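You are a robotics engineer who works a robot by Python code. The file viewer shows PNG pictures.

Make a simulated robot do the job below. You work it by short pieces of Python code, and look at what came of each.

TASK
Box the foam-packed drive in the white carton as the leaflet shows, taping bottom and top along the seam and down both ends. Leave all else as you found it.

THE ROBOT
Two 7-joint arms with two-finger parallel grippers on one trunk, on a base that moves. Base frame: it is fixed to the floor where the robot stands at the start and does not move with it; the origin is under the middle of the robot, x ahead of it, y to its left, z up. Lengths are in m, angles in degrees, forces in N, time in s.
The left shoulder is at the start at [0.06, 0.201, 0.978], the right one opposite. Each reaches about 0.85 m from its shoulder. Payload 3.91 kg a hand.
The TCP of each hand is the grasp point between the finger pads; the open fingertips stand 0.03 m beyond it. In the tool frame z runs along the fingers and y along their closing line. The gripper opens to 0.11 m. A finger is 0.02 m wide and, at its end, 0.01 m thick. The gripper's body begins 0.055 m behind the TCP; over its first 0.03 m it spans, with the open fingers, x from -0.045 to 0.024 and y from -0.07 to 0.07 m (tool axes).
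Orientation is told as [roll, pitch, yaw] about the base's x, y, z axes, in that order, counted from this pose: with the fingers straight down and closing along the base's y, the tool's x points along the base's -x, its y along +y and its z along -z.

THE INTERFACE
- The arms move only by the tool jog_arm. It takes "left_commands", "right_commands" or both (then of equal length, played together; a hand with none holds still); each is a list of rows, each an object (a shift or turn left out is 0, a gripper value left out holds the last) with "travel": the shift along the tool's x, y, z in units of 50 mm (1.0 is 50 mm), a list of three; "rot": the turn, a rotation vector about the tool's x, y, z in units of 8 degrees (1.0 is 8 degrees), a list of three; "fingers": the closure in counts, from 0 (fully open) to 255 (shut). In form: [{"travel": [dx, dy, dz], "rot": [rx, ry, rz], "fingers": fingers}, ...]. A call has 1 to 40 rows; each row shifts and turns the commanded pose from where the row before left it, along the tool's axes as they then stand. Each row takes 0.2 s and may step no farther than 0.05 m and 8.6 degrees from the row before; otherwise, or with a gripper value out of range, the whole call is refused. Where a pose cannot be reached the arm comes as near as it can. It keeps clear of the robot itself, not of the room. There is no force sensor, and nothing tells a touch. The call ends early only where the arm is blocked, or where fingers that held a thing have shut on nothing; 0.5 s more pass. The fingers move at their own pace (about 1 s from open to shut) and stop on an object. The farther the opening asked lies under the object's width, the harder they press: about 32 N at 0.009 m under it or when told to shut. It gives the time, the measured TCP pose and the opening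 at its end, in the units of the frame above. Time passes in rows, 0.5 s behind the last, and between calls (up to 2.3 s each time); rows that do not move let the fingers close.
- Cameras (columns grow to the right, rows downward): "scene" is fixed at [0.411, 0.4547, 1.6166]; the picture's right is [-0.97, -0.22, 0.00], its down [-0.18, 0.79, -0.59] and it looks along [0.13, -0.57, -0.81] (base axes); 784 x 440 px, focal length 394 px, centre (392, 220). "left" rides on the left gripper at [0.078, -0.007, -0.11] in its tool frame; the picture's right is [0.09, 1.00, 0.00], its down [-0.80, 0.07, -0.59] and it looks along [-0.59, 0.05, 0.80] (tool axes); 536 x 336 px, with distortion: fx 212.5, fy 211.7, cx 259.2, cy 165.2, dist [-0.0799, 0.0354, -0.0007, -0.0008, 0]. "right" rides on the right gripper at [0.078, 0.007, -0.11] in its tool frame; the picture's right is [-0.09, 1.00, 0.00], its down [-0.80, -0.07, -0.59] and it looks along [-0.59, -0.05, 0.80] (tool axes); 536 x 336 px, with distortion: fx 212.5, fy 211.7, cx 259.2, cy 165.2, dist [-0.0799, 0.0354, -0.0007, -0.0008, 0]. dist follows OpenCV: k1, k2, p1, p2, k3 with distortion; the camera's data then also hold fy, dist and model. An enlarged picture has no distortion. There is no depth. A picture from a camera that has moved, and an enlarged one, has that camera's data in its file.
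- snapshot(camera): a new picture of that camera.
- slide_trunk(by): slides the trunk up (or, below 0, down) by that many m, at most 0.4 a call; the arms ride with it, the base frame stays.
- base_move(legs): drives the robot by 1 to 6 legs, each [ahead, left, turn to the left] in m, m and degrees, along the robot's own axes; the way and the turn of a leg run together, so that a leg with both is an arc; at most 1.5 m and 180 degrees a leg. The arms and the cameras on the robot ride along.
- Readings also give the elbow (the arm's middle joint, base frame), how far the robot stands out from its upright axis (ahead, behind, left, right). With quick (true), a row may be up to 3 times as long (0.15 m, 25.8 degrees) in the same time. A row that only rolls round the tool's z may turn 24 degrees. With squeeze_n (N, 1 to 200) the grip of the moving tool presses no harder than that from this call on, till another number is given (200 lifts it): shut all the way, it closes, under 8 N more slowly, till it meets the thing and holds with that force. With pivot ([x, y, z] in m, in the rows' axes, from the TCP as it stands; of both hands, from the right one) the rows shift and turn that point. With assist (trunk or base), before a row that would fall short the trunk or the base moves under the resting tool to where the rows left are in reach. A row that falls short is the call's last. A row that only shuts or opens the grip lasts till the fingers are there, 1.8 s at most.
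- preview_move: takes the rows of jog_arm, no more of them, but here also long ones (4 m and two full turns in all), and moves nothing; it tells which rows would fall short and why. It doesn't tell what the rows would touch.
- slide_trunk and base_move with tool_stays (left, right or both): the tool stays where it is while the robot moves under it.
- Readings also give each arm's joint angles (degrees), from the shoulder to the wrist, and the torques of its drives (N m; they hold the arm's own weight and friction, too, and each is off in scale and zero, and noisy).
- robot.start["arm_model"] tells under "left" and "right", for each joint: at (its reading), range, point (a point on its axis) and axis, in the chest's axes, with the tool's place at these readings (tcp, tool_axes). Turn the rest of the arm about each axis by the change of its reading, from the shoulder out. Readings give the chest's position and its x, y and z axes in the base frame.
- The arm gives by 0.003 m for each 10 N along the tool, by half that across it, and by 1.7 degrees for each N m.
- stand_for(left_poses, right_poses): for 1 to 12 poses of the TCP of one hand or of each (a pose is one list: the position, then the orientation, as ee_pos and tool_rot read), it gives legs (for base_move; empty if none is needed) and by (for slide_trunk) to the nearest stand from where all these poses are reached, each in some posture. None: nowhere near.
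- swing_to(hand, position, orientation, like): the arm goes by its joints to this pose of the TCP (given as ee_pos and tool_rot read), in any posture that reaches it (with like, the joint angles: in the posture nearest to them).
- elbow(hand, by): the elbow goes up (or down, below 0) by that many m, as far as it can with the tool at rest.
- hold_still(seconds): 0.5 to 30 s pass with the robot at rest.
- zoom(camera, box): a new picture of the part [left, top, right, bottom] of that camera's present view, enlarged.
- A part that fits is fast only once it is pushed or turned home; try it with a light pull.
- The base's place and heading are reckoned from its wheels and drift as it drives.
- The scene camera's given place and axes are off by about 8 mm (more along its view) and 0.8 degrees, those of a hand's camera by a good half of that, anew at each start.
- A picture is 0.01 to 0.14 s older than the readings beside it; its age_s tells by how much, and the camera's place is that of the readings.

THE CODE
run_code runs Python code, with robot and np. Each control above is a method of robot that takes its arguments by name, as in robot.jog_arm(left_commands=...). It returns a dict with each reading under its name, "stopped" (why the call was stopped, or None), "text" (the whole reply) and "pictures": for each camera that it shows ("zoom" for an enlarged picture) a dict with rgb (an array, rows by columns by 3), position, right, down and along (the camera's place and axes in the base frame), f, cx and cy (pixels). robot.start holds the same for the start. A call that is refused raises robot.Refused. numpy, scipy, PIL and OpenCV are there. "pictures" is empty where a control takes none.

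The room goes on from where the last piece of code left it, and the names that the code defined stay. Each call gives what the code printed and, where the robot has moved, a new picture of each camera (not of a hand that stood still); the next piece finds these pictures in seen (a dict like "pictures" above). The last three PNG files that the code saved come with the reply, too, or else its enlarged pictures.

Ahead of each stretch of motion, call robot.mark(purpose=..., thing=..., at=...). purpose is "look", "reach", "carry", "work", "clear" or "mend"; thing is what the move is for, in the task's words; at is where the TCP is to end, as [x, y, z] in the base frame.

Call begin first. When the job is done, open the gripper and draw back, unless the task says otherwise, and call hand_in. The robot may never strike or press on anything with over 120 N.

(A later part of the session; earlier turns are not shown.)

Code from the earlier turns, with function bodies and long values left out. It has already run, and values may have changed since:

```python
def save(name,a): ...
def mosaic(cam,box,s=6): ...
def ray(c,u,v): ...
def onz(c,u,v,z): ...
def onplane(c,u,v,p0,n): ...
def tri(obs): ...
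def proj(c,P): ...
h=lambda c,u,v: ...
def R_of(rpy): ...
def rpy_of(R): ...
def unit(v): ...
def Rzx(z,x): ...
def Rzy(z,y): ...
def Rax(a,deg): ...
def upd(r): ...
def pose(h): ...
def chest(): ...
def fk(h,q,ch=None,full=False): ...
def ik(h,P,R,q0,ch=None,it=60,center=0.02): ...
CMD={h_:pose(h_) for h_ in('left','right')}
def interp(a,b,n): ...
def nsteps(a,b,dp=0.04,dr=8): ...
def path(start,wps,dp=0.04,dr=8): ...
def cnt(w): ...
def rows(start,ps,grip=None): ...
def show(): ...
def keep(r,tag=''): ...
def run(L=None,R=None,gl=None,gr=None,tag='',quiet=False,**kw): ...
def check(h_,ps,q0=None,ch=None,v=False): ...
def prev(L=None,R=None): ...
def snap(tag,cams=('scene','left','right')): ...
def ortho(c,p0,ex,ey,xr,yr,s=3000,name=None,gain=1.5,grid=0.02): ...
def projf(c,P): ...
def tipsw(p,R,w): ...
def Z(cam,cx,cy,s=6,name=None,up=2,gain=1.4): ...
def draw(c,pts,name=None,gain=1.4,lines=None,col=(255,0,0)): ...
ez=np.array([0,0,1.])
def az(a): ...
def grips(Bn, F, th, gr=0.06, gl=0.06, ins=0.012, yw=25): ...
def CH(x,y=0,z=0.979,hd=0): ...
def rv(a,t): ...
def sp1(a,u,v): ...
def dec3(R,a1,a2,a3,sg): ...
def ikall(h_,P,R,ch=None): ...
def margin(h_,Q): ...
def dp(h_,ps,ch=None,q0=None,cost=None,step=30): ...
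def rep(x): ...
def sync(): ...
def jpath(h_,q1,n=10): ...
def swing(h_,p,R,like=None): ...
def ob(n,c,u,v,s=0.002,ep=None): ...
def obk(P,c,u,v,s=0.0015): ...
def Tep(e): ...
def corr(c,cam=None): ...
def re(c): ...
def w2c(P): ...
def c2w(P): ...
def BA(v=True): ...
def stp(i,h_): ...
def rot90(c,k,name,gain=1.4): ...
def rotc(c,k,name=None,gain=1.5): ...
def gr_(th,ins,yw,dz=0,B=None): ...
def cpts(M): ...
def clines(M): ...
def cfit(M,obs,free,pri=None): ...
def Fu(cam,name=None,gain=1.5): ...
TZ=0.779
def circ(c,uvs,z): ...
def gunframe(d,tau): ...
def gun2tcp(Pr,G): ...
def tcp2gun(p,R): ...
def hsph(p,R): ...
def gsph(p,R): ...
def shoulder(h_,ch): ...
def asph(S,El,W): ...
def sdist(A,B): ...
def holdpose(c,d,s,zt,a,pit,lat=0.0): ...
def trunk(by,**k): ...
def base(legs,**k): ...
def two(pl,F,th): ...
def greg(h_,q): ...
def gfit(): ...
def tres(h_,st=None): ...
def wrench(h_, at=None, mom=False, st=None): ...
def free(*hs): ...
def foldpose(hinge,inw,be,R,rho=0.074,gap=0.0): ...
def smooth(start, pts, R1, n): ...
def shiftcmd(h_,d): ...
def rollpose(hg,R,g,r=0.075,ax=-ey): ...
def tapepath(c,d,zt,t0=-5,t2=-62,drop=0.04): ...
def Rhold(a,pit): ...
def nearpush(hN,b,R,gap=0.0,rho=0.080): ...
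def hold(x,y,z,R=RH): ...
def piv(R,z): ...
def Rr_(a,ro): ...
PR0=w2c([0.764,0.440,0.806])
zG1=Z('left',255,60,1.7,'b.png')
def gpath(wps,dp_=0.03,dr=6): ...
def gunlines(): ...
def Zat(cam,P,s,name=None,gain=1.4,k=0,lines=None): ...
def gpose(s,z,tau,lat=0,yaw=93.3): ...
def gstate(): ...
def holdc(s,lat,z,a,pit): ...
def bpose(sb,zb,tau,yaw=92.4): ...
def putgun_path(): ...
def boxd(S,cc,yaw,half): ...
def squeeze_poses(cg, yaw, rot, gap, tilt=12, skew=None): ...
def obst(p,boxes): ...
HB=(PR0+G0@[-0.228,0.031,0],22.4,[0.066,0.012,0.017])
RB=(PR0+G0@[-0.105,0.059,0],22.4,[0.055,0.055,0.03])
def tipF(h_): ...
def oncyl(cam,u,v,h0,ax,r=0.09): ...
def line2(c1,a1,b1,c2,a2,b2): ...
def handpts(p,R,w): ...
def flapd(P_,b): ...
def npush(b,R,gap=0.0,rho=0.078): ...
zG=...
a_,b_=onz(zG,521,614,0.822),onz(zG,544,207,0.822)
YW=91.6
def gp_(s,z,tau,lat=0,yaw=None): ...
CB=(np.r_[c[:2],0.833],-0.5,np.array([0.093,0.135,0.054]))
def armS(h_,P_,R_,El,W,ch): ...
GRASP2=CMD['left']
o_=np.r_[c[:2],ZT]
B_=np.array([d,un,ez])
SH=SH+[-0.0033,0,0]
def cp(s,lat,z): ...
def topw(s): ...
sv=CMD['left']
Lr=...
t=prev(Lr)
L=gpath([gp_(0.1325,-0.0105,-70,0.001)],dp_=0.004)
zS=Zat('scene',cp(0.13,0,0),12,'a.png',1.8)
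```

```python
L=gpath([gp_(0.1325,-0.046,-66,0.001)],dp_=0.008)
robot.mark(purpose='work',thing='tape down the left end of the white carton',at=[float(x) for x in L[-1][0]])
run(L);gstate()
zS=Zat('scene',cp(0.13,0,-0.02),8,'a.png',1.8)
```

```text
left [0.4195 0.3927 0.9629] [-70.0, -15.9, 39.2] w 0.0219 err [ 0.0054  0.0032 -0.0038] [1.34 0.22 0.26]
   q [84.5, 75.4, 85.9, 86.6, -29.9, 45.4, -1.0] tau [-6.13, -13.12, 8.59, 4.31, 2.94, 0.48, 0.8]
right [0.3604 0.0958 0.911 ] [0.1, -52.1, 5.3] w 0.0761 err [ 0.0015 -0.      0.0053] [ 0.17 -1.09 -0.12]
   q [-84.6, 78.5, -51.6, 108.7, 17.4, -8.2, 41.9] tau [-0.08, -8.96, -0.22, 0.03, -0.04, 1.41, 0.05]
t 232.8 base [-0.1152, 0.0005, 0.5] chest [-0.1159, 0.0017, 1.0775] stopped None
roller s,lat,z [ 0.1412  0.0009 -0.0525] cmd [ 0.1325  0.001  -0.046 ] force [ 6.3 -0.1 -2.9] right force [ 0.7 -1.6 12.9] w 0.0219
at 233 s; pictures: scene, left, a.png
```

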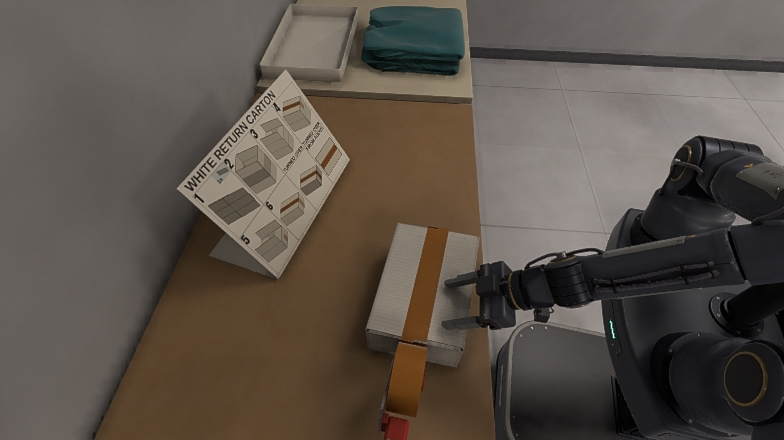

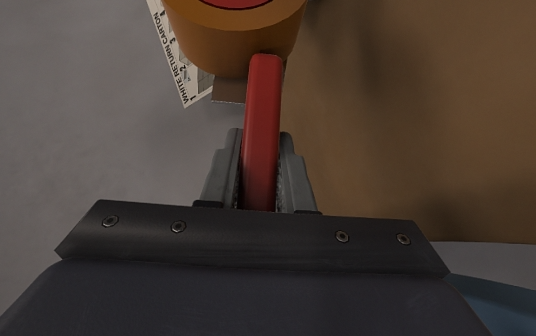

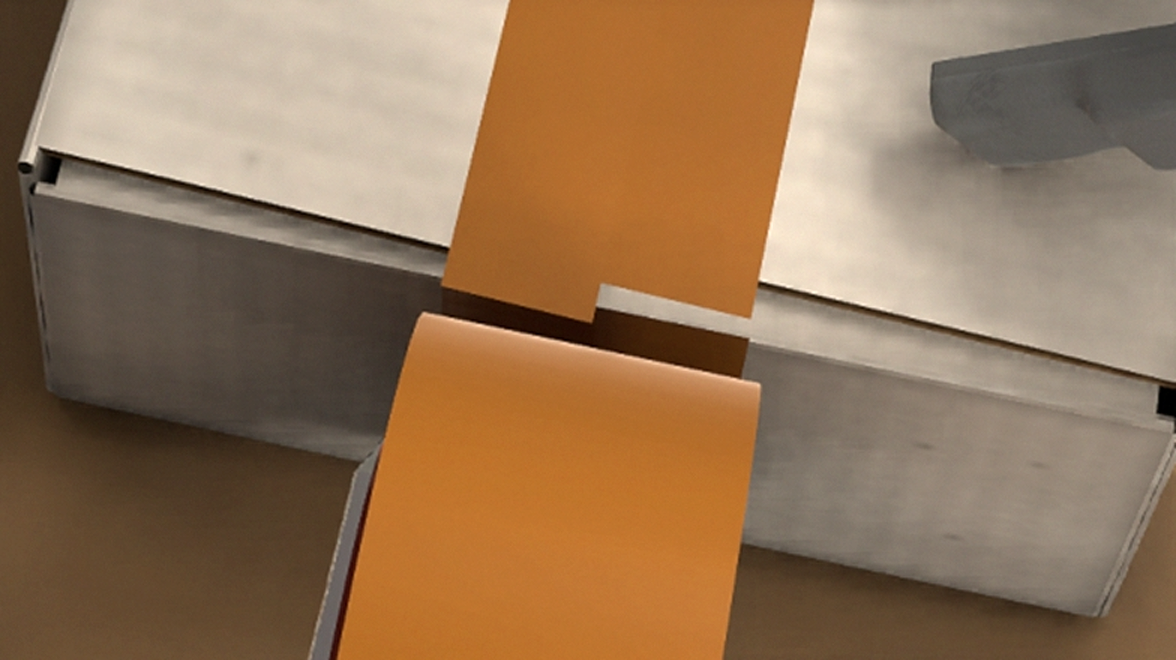

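```python
L=gpath([gp_(0.134,-0.044,-60),gp_(0.134,-0.045,-50),gp_(0.133,-0.043,-40),gp_(0.135,-0.039,-33),bpose(0.119,-0.018,-24,YW)],dp_=0.008,dr=5.1)
t=prev(L);print(t,len(L))
if 'every' in t:
    robot.mark(purpose='work',thing='tape, cut at the left end of the white carton',at=[float(x) for x in L[-1][0]])
    run(L);gstate()
    zS=Zat('scene',cp(0.03,0,0),3,'a.png',1.5)
    z1=Zat('right',cp(0.12,0,0),2.2,'b.png',2.0,k=2)
```

```text
every row is in reach 10
left [0.4239 0.2622 1.0773] [-28.8, -36.8, 19.9] w 0.0219 err [ 0.0049  0.0046 -0.0009] [ 1.32 -0.23  0.19]
   q [60.7, 26.6, 66.9, 106.0, -47.6, 26.8, 33.1] tau [-6.12, -10.8, 8.07, -3.94, 1.73, -1.92, 0.7]
right [0.3606 0.096  0.911 ] [0.1, -52.1, 5.3] w 0.0761 err [0.0017 0.0002 0.0053] [ 0.17 -1.09 -0.12]
   q [-84.6, 78.8, -51.5, 108.6, 17.5, -8.2, 42.0] tau [0.28, -8.72, -0.2, 0.02, -0.02, 1.39, 0.08]
t 235.5 base [-0.1152, 0.0005, 0.5] chest [-0.1157, 0.0025, 1.0783] stopped None
roller s,lat,z [ 0.1497 -0.0003 -0.0399] cmd [ 0.1373  0.     -0.0396] force [ 4.5 -0.9 -4.7] right force [ 0.6 -0.3 13.8] w 0.0219
at 235 s; pictures: scene, left, a.png, b.png
```

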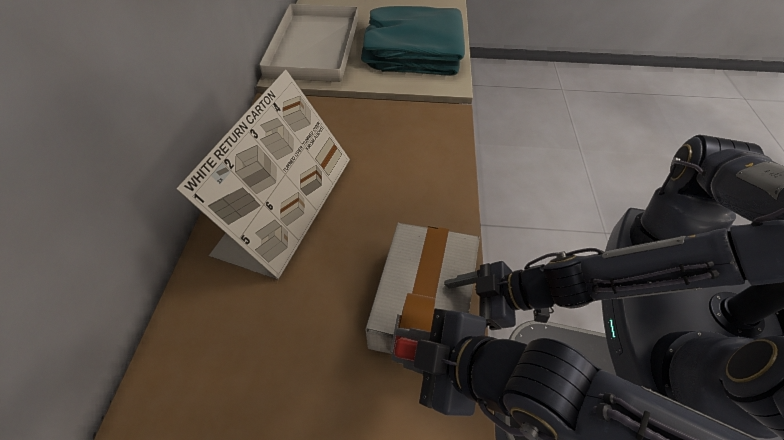

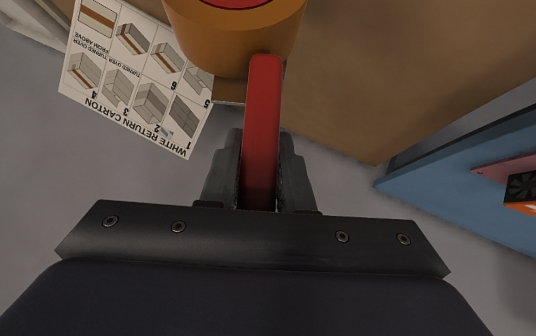

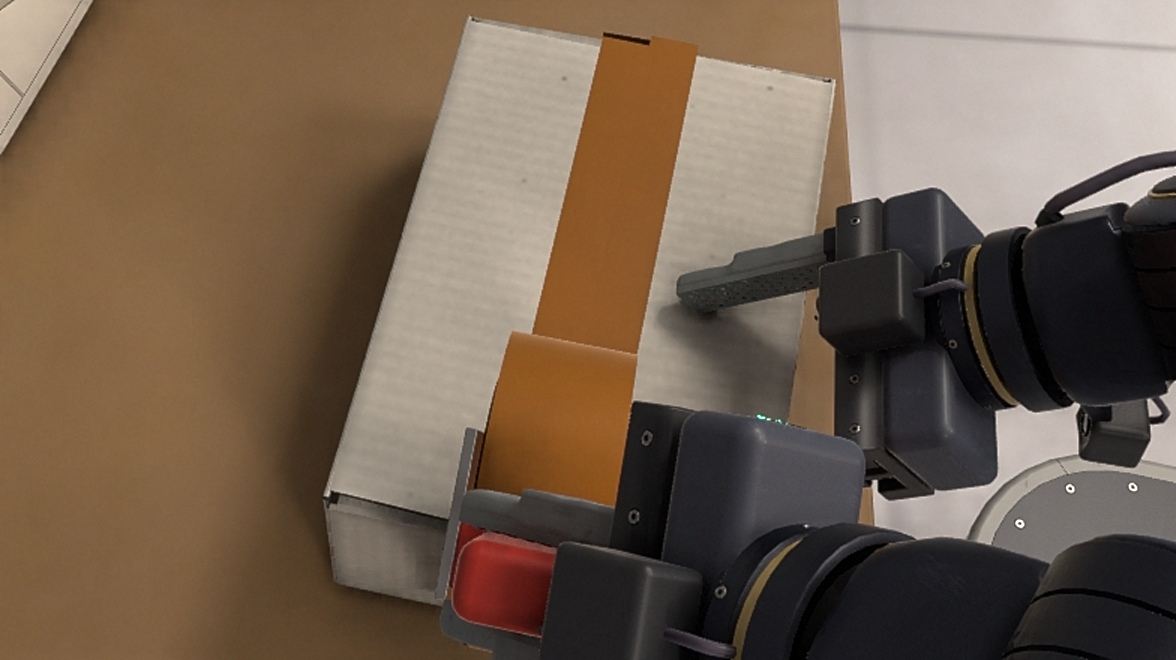

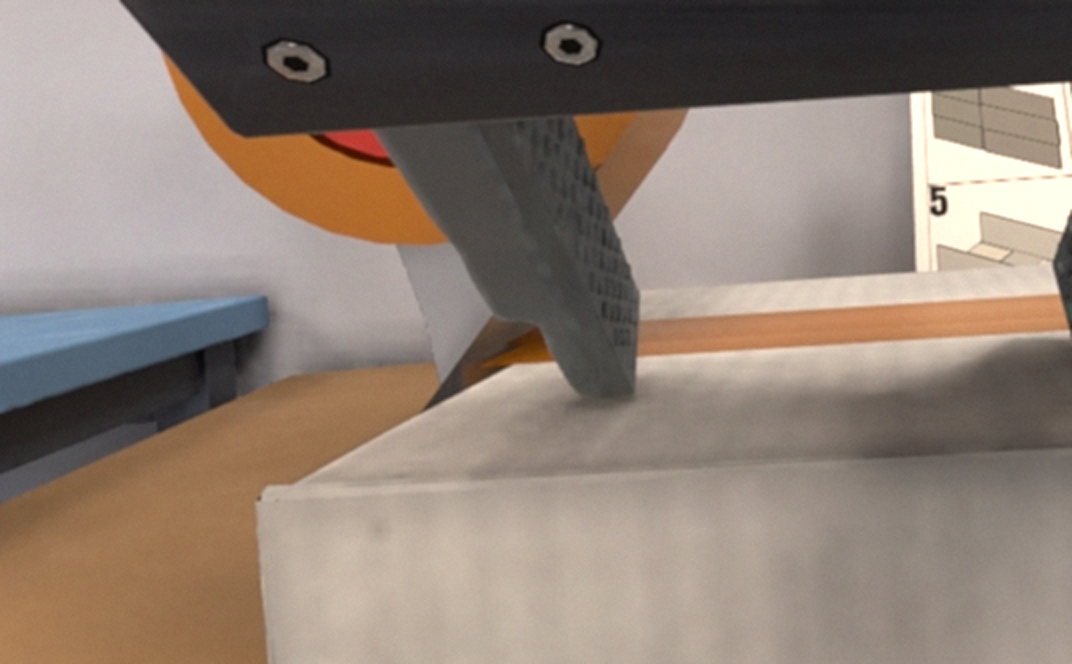

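```python
L=gpath([gp_(0.151,-0.044,-32),gp_(0.163,-0.048,-80)],dp_=0.015,dr=8.1)
t=prev(L);print(t,len(L))
if 'every' in t:
    robot.mark(purpose='clear',thing='tape gun',at=[float(x) for x in L[-1][0]])
    run(L);gstate()
    zS=Zat('scene',cp(0.135,0,-0.04),9,'a.png',2.2)
```

```text
every row is in reach 8
left [0.4205 0.4447 0.9079] [-82.1, -6.7, 41.1] w 0.0219 err [ 0.0058  0.0004 -0.0034] [ 0.35 -0.05 -0.24]
   q [82.8, 88.9, 88.5, 68.2, -23.7, 61.3, -9.3] tau [-3.53, -16.27, 8.27, 3.04, 2.32, 0.26, 0.38]
right [0.3604 0.0956 0.911 ] [0.2, -52.0, 5.5] w 0.0761 err [ 0.0015 -0.0002  0.0053] [ 0.22 -0.98  0.16]
   q [-84.6, 78.8, -51.6, 108.7, 16.9, -8.3, 42.6] tau [-0.26, -8.66, -0.35, -0.01, -0.05, 1.62, 0.07]
t 237.7 base [-0.1152, 0.0005, 0.5] chest [-0.1148, 0.002, 1.0782] stopped None
roller s,lat,z [ 0.1662  0.0008 -0.0507] cmd [ 0.163  0.    -0.048] force [-0.  -0.2 -3.2] right force [ 1.1 -2.4 12.8] w 0.0219
at 238 s; pictures: scene, left, a.png
```

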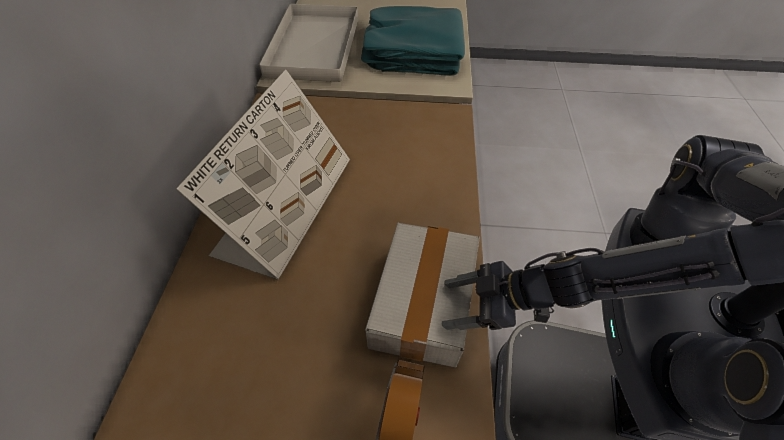

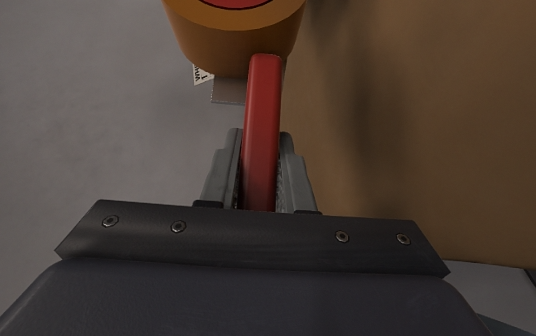

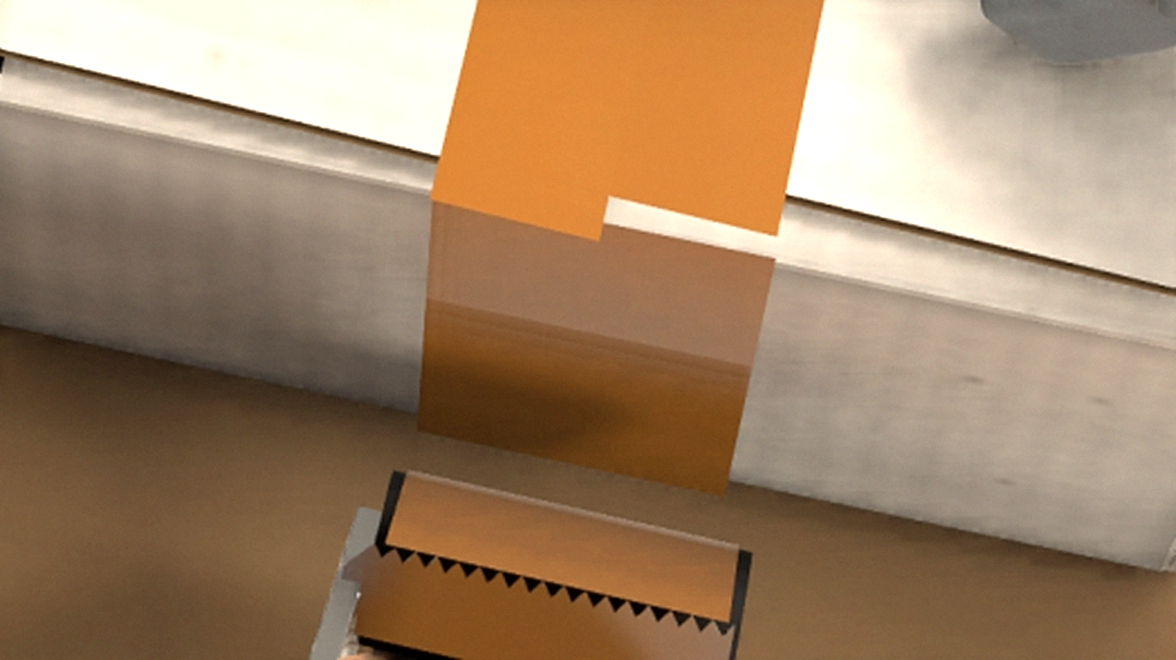

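```python
shiftcmd('left',-SH);print(pose('left')[0]-CMD['left'][0]);SH=SH*0
print(robot.start['right_ee_pos'],robot.start['right_tool_rot'],robot.start['left_ee_pos'])
pl,Rl=CMD['left']
ghp=(GRASP2[0],GRASP2[1])
L=path(CMD['left'],[(pl+[0.0,0.02,0.035],Rax(ez,12)@Rl),(ghp[0]+[-0.04,0.02,0.11],Rax(ez,-25)@Rax(az(22.4),20)@ghp[1]),(ghp[0]+[0,0,0.04],ghp[1]),(ghp[0]+[0,0,0.013],ghp[1],0.014)],dp=0.04,dr=8.3)
print(len(L))
print('gun-carton',[round(boxd(gsph(*p_),*CB),3).item() for p_ in L])
print('gun-table',[round((gsph(*p_)[:,2]-gsph(*p_)[:,3]).min()-TZ,3).item() for p_ in L])
print('roller z',[round(tcp2gun(*p_)[0][2]-TZ,3).item() for p_ in L])
print('ymax',max((gsph(*p_)[:,1]+gsph(*p_)[:,3]).max() for p_ in L),max((hsph(*p_)[:,1]+hsph(*p_)[:,3]).max() for p_ in L))
pr,Rr=CMD['right'];RE=(np.array([0.28,-0.22,1.01]),Rhold(30,52))
R=smooth(CMD['right'],[pr+[-0.01,0,0.09],[0.30,-0.05,1.02],RE[0]],RE[1],len(L))
print([round(boxd(np.c_[handpts(*p_,0.11),np.zeros(len(handpts(*p_,0.11)))],*CB),3).item() for p_ in R])
print(prev(L,R))
```

```text
[-0.0009  0.0007 -0.0006]
[0.3063, -0.4123, 0.9826] [0.0, 0.1, 0.0] [0.3081, -0.0065, 0.9775]
21
gun-carton [0.024, 0.037, 0.033, 0.032, 0.041, 0.059, 0.082, 0.106, 0.13, 0.151, 0.167, 0.177, 0.186, 0.189, 0.189, 0.189, 0.192, 0.194, 0.197, 0.197, 0.197]
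gun-table [0.06, 0.077, 0.09, 0.101, 0.111, 0.119, 0.125, 0.127, 0.126, 0.124, 0.12, 0.113, 0.105, 0.096, 0.086, 0.068, 0.048, 0.028, 0.006, -0.008, -0.021]
roller z [0.075, 0.092, 0.106, 0.118, 0.129, 0.138, 0.146, 0.151, 0.155, 0.155, 0.154, 0.15, 0.144, 0.136, 0.126, 0.114, 0.1, 0.084, 0.066, 0.053, 0.039]
ymax 0.5183959155521516 0.6443344261284071
[0.004, 0.015, 0.026, 0.035, 0.044, 0.052, 0.059, 0.066, 0.072, 0.078, 0.083, 0.086, 0.09, 0.096, 0.101, 0.105, 0.108, 0.112, 0.119, 0.129, 0.14]
every row is in reach
at 238 s; pictures: scene
```

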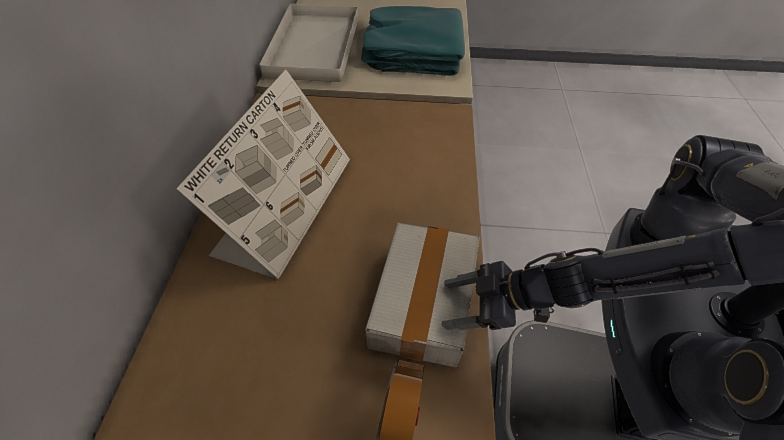

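```python
print(HB,RB)
print('blue top edge',line2(zG,(0,100),(70,0),zG1,(0,440),(265,120)))
print('blue lower edge',line2(zG,(0,255),(165,0),zG1,(0,590),(280,160)))
for p_ in [CMD['left']]+L[:8]:
    S_=hsph(*p_);k_=np.argmax(S_[:,1]+S_[:,3]);print(S_[k_].round(3),obst(p_,[HB,RB]))
save('a.png',np.rot90(robot.snapshot(camera='left')['pictures']['left']['rgb'],-1).copy())
z1=rotc(Z('right',450,110,3),2,'b.png',2.0)
```

```text
(array([0.539 , 0.3867, 0.806 ]), 22.4, [0.066, 0.012, 0.017]) (array([0.6421, 0.4594, 0.806 ]), 22.4, [0.055, 0.055, 0.03])
blue top edge (array([0.4896, 0.7283, 0.6843]), array([0.6881, 0.6175, 0.7998]))
blue lower edge (array([0.4101, 0.6848, 0.669 ]), array([0.6994, 0.6321, 0.7552]))
[0.285 0.594 0.936 0.055] [np.float64(0.123), np.float64(0.162), np.float64(0.066)]
[0.27  0.589 0.953 0.055] [np.float64(0.14), np.float64(0.171), np.float64(0.084)]
[0.257 0.583 0.971 0.055] [np.float64(0.157), np.float64(0.181), np.float64(0.101)]
[0.253 0.564 0.969 0.055] [np.float64(0.15), np.float64(0.177), np.float64(0.099)]
[0.25  0.545 0.968 0.055] [np.float64(0.143), np.float64(0.173), np.float64(0.098)]
[0.249 0.526 0.969 0.055] [np.float64(0.137), np.float64(0.17), np.float64(0.098)]
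[0.25  0.506 0.972 0.055] [np.float64(0.131), np.float64(0.167), np.float64(0.099)]
[0.252 0.487 0.976 0.055] [np.float64(0.125), np.float64(0.164), np.float64(0.102)]
[0.257 0.467 0.982 0.055] [np.float64(0.119), np.float64(0.161), np.float64(0.105)]
at 238 s; pictures: a.png, b.png
```

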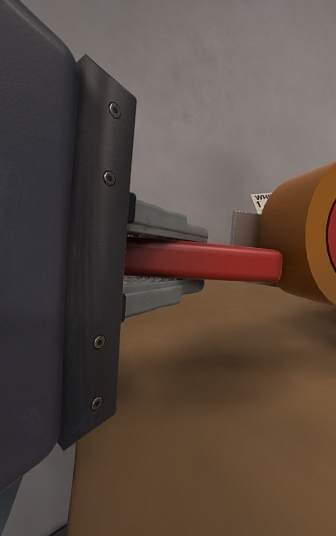

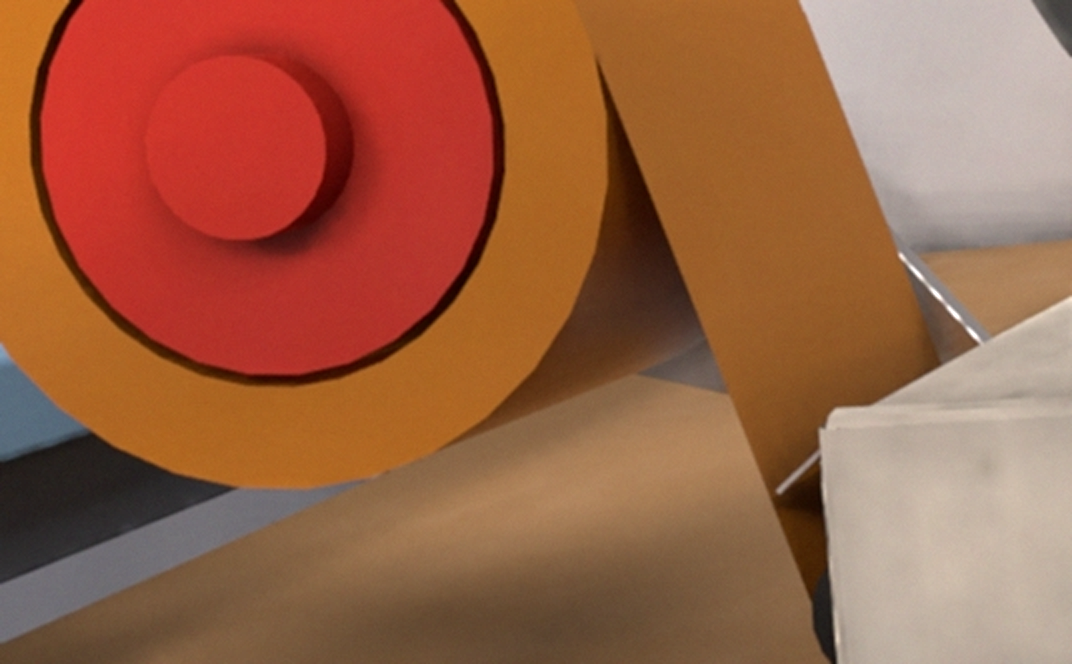

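```python
robot.mark(purpose='carry',thing='tape gun',at=[float(x) for x in ghp[0]])
run(L,R,gr={4:0.11});print(tipF('left'))
z1=Zat('right',cp(-0.132,0,-0.05),5,'a.png',2.0,k=2)
zS=Zat('scene',cp(0.0,0,0),3,'b.png',1.5)
```

```text
left [0.5322 0.3802 0.8268] [1.0, 50.0, -157.2] w 0.0219 err [ 0.002  -0.0016  0.0018] [-0.59 -0.25 -0.37]
   q [55.7, 79.8, 63.9, 86.9, 33.0, -52.7, 78.7] tau [-5.61, -16.86, 8.7, 0.56, -1.6, 0.23, -0.04]
right [ 0.2788 -0.2208  1.011 ] [0.2, -38.1, 29.6] w 0.1101 err [-0.0012 -0.0008  0.001 ] [ 0.19 -0.01 -0.28]
   q [32.1, 1.3, 20.1, 134.1, 28.8, 14.5, -73.4] tau [-1.2, -6.32, 1.21, -4.24, 0.13, -0.28, 0.03]
t 243.5 base [-0.1152, 0.0005, 0.5] chest [-0.116, 0.0006, 1.0787] stopped None
[-1.34 -1.24 -5.07]
at 244 s; pictures: scene, right, left, a.png, b.png
```

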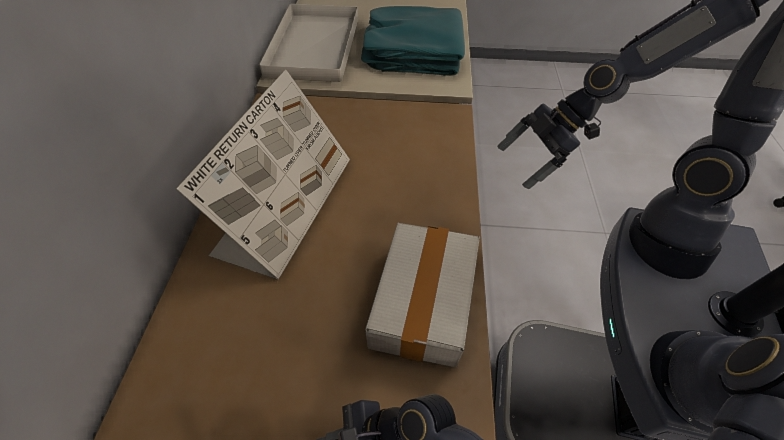

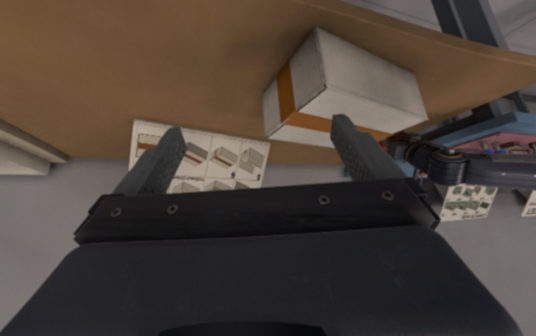

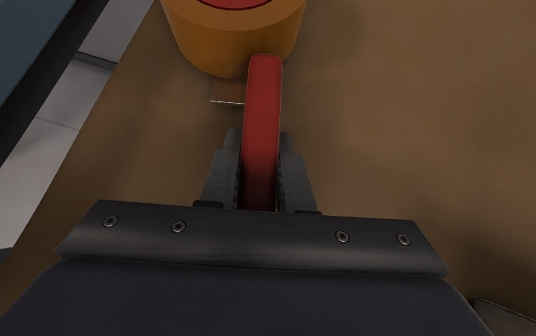

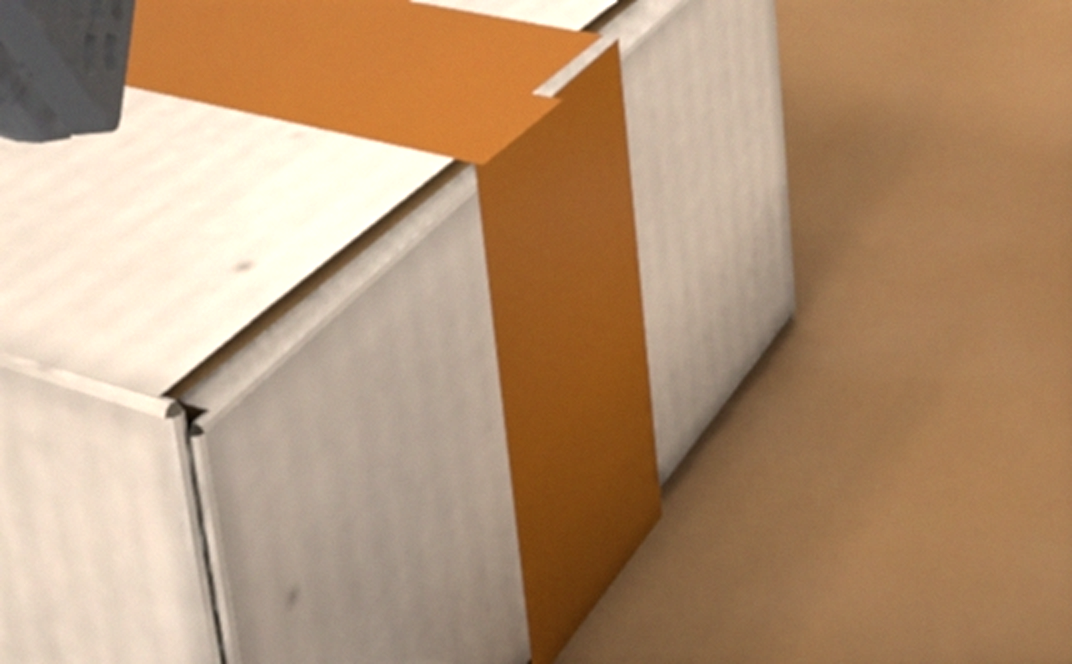

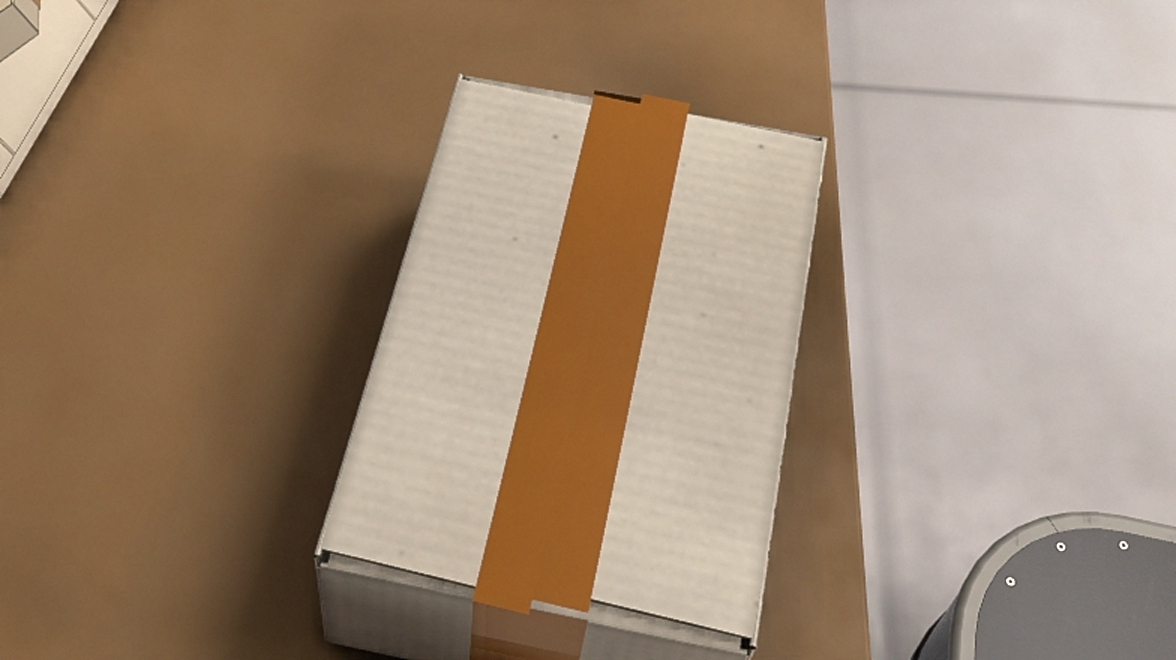

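```python
pl,Rl=CMD['left'];dn_=(pl+[-0.0018,0.0013,-0.0148],Rl)
robot.mark(purpose='carry',thing='tape gun',at=[float(x) for x in dn_[0]])
run(interp(CMD['left'],dn_,2),quiet=True);F_=tipF('left');print(pose('left')[0],F_)
if pose('left')[0][2]<0.8145:
    up_=(dn_[0]+[-0.02,-0.008,0.05],Rl);LE=(np.array([0.38,0.36,1.02]),Rl)
    L=[dn_]+interp(dn_,up_,2)+smooth(up_,[up_[0]+[-0.03,-0.01,0.08],LE[0]],Rl,6)
    t=prev(L);print(t)
    if 'every' in t:
        robot.mark(purpose='clear',thing='tape gun',at=[float(x) for x in LE[0]])
        run(L,gl={0:0.06,3:0.11})
        zG3=Zat('left',[0.62,0.42,0.82],2.2,'a.png')
        save('b.png',np.vstack([robot.start['pictures']['scene']['rgb'],robot.snapshot(camera='scene')['pictures']['scene']['rgb']]))
```

```text
[0.528  0.3826 0.8103] [-0.42 -0.25 -2.22]
every row is in reach
left [0.3808 0.3604 1.0206] [0.1, 49.9, -157.5] w 0.1101 err [0.0008 0.0004 0.0006] [-0.1   0.07  0.02]
   q [74.8, 51.0, 88.1, 121.8, 59.3, -66.6, 79.5] tau [-2.64, -10.82, 5.74, -2.13, -0.72, 0.17, 0.01]
right [ 0.2788 -0.2211  1.0109] [0.0, -38.2, 29.7] w 0.1101 err [-0.0012 -0.0011  0.0009] [ 0.1  -0.17 -0.3 ]
   q [32.0, 1.6, 20.0, 134.0, 28.8, 14.3, -73.4] tau [-1.15, -6.49, 1.26, -4.31, 0.15, -0.29, 0.04]
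t 247.6 base [-0.1152, 0.0005, 0.5] chest [-0.1154, -0.0001, 1.0796] stopped None
at 248 s; pictures: scene, left, a.png, b.png
```

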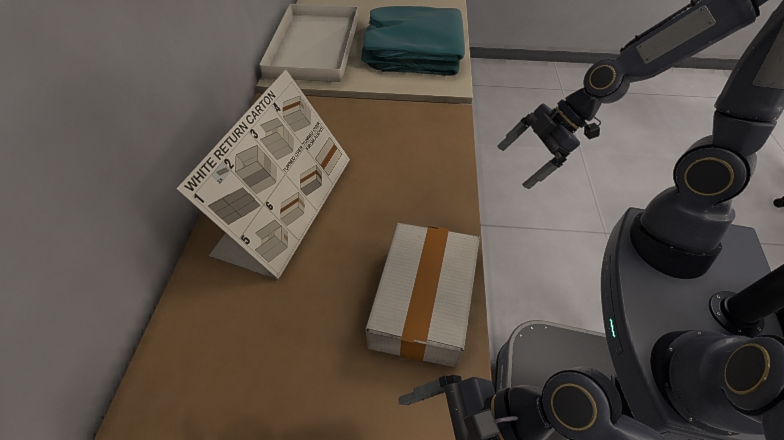

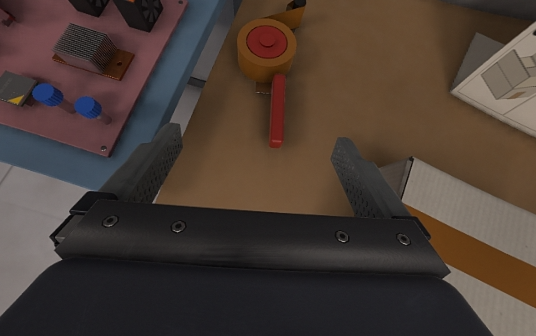

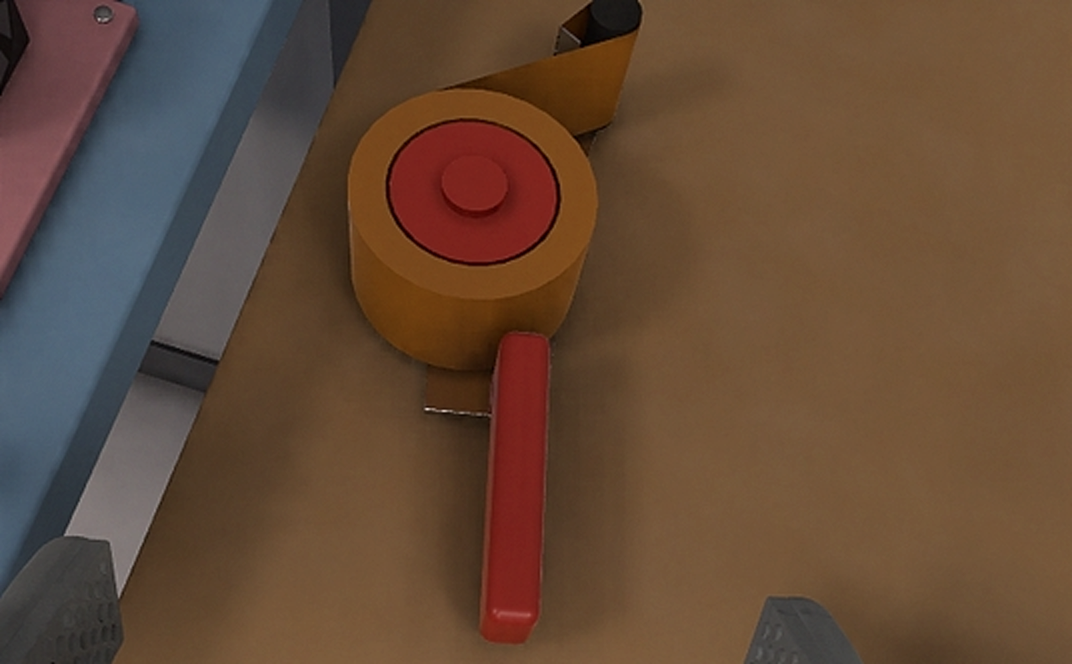

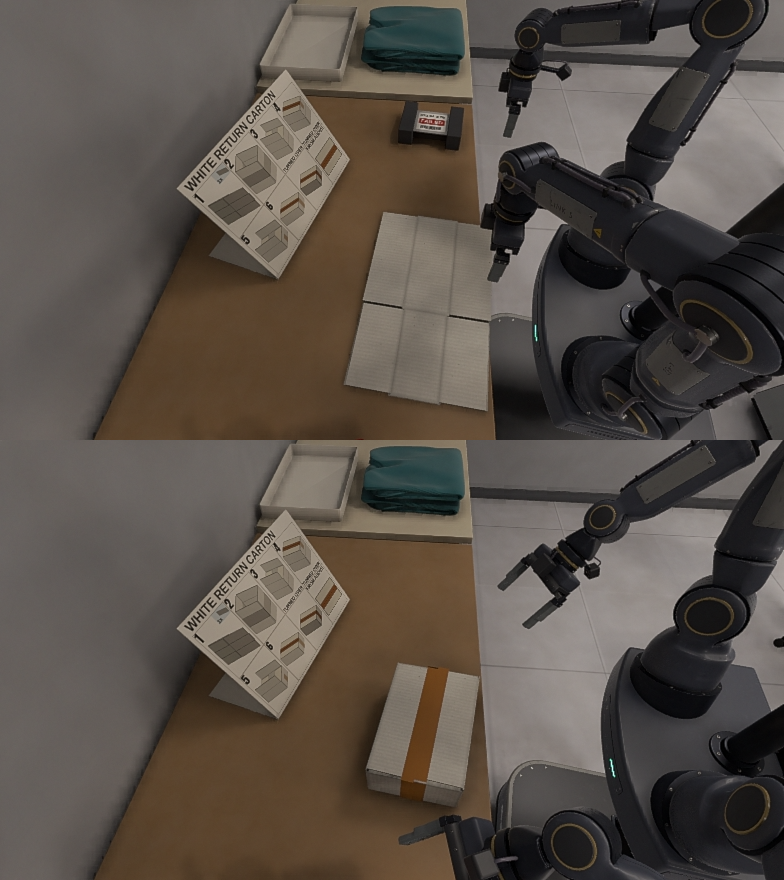

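```python
a2,b2_=onz(zG3,512,617,0.822),onz(zG3,526,334,0.822);print(a2,b2_,a2-a_,b2_-b_,np.degrees(np.arctan2(*(b2_-a2)[[1,0]])))
print('roller',onz(zG3,616,14,0.832),PR0)
Zat('scene',cp(0.01,0,-0.02),2.7,'a.png',1.5);Zat('right',cp(-0.03,0.02,-0.04),2.6,'b.png',1.8,k=2)
```

```text
[0.4776 0.3638 0.822 ] [0.5958 0.4118 0.822 ] [-0.0016  0.0045 -0.    ] [-0.0024  0.0025  0.    ] 22.08125273597205
roller [0.7618 0.4435 0.832 ] [0.7616 0.4449 0.806 ]
at 248 s; pictures: a.png, b.png
```

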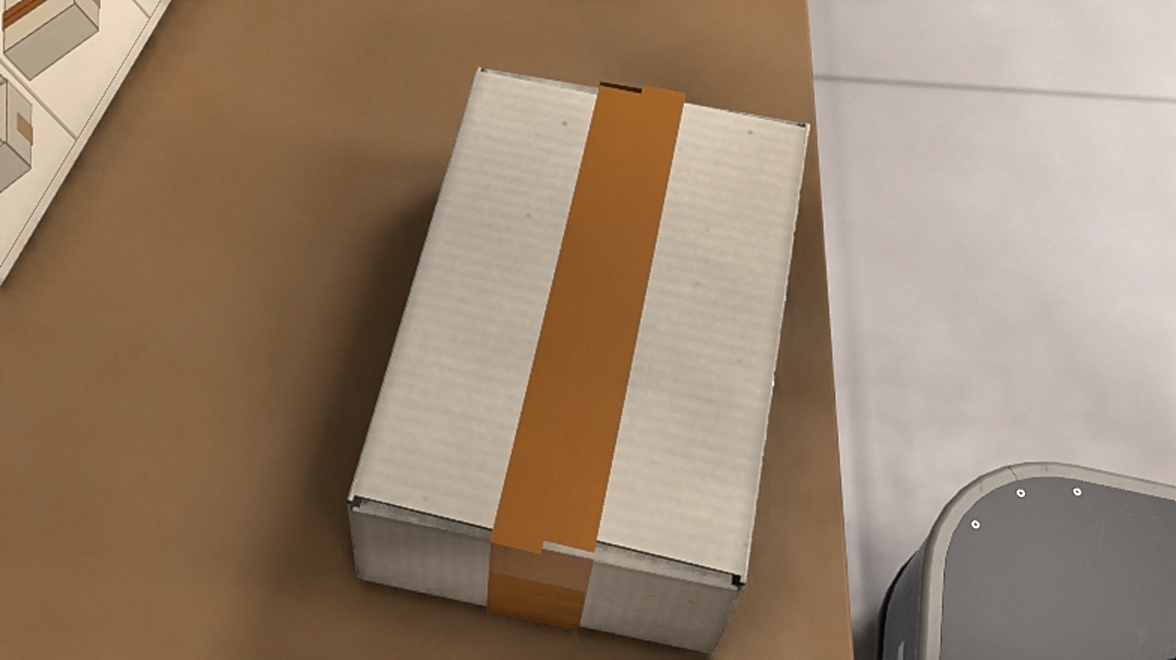

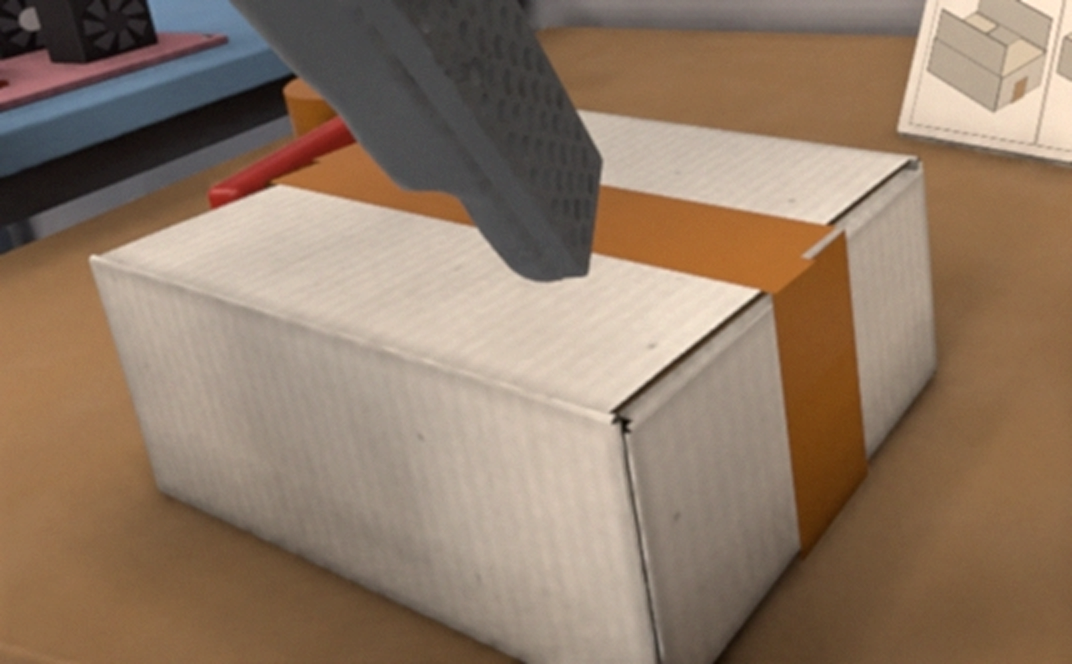

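Request:
hand_in()

```text
Handed in.
```

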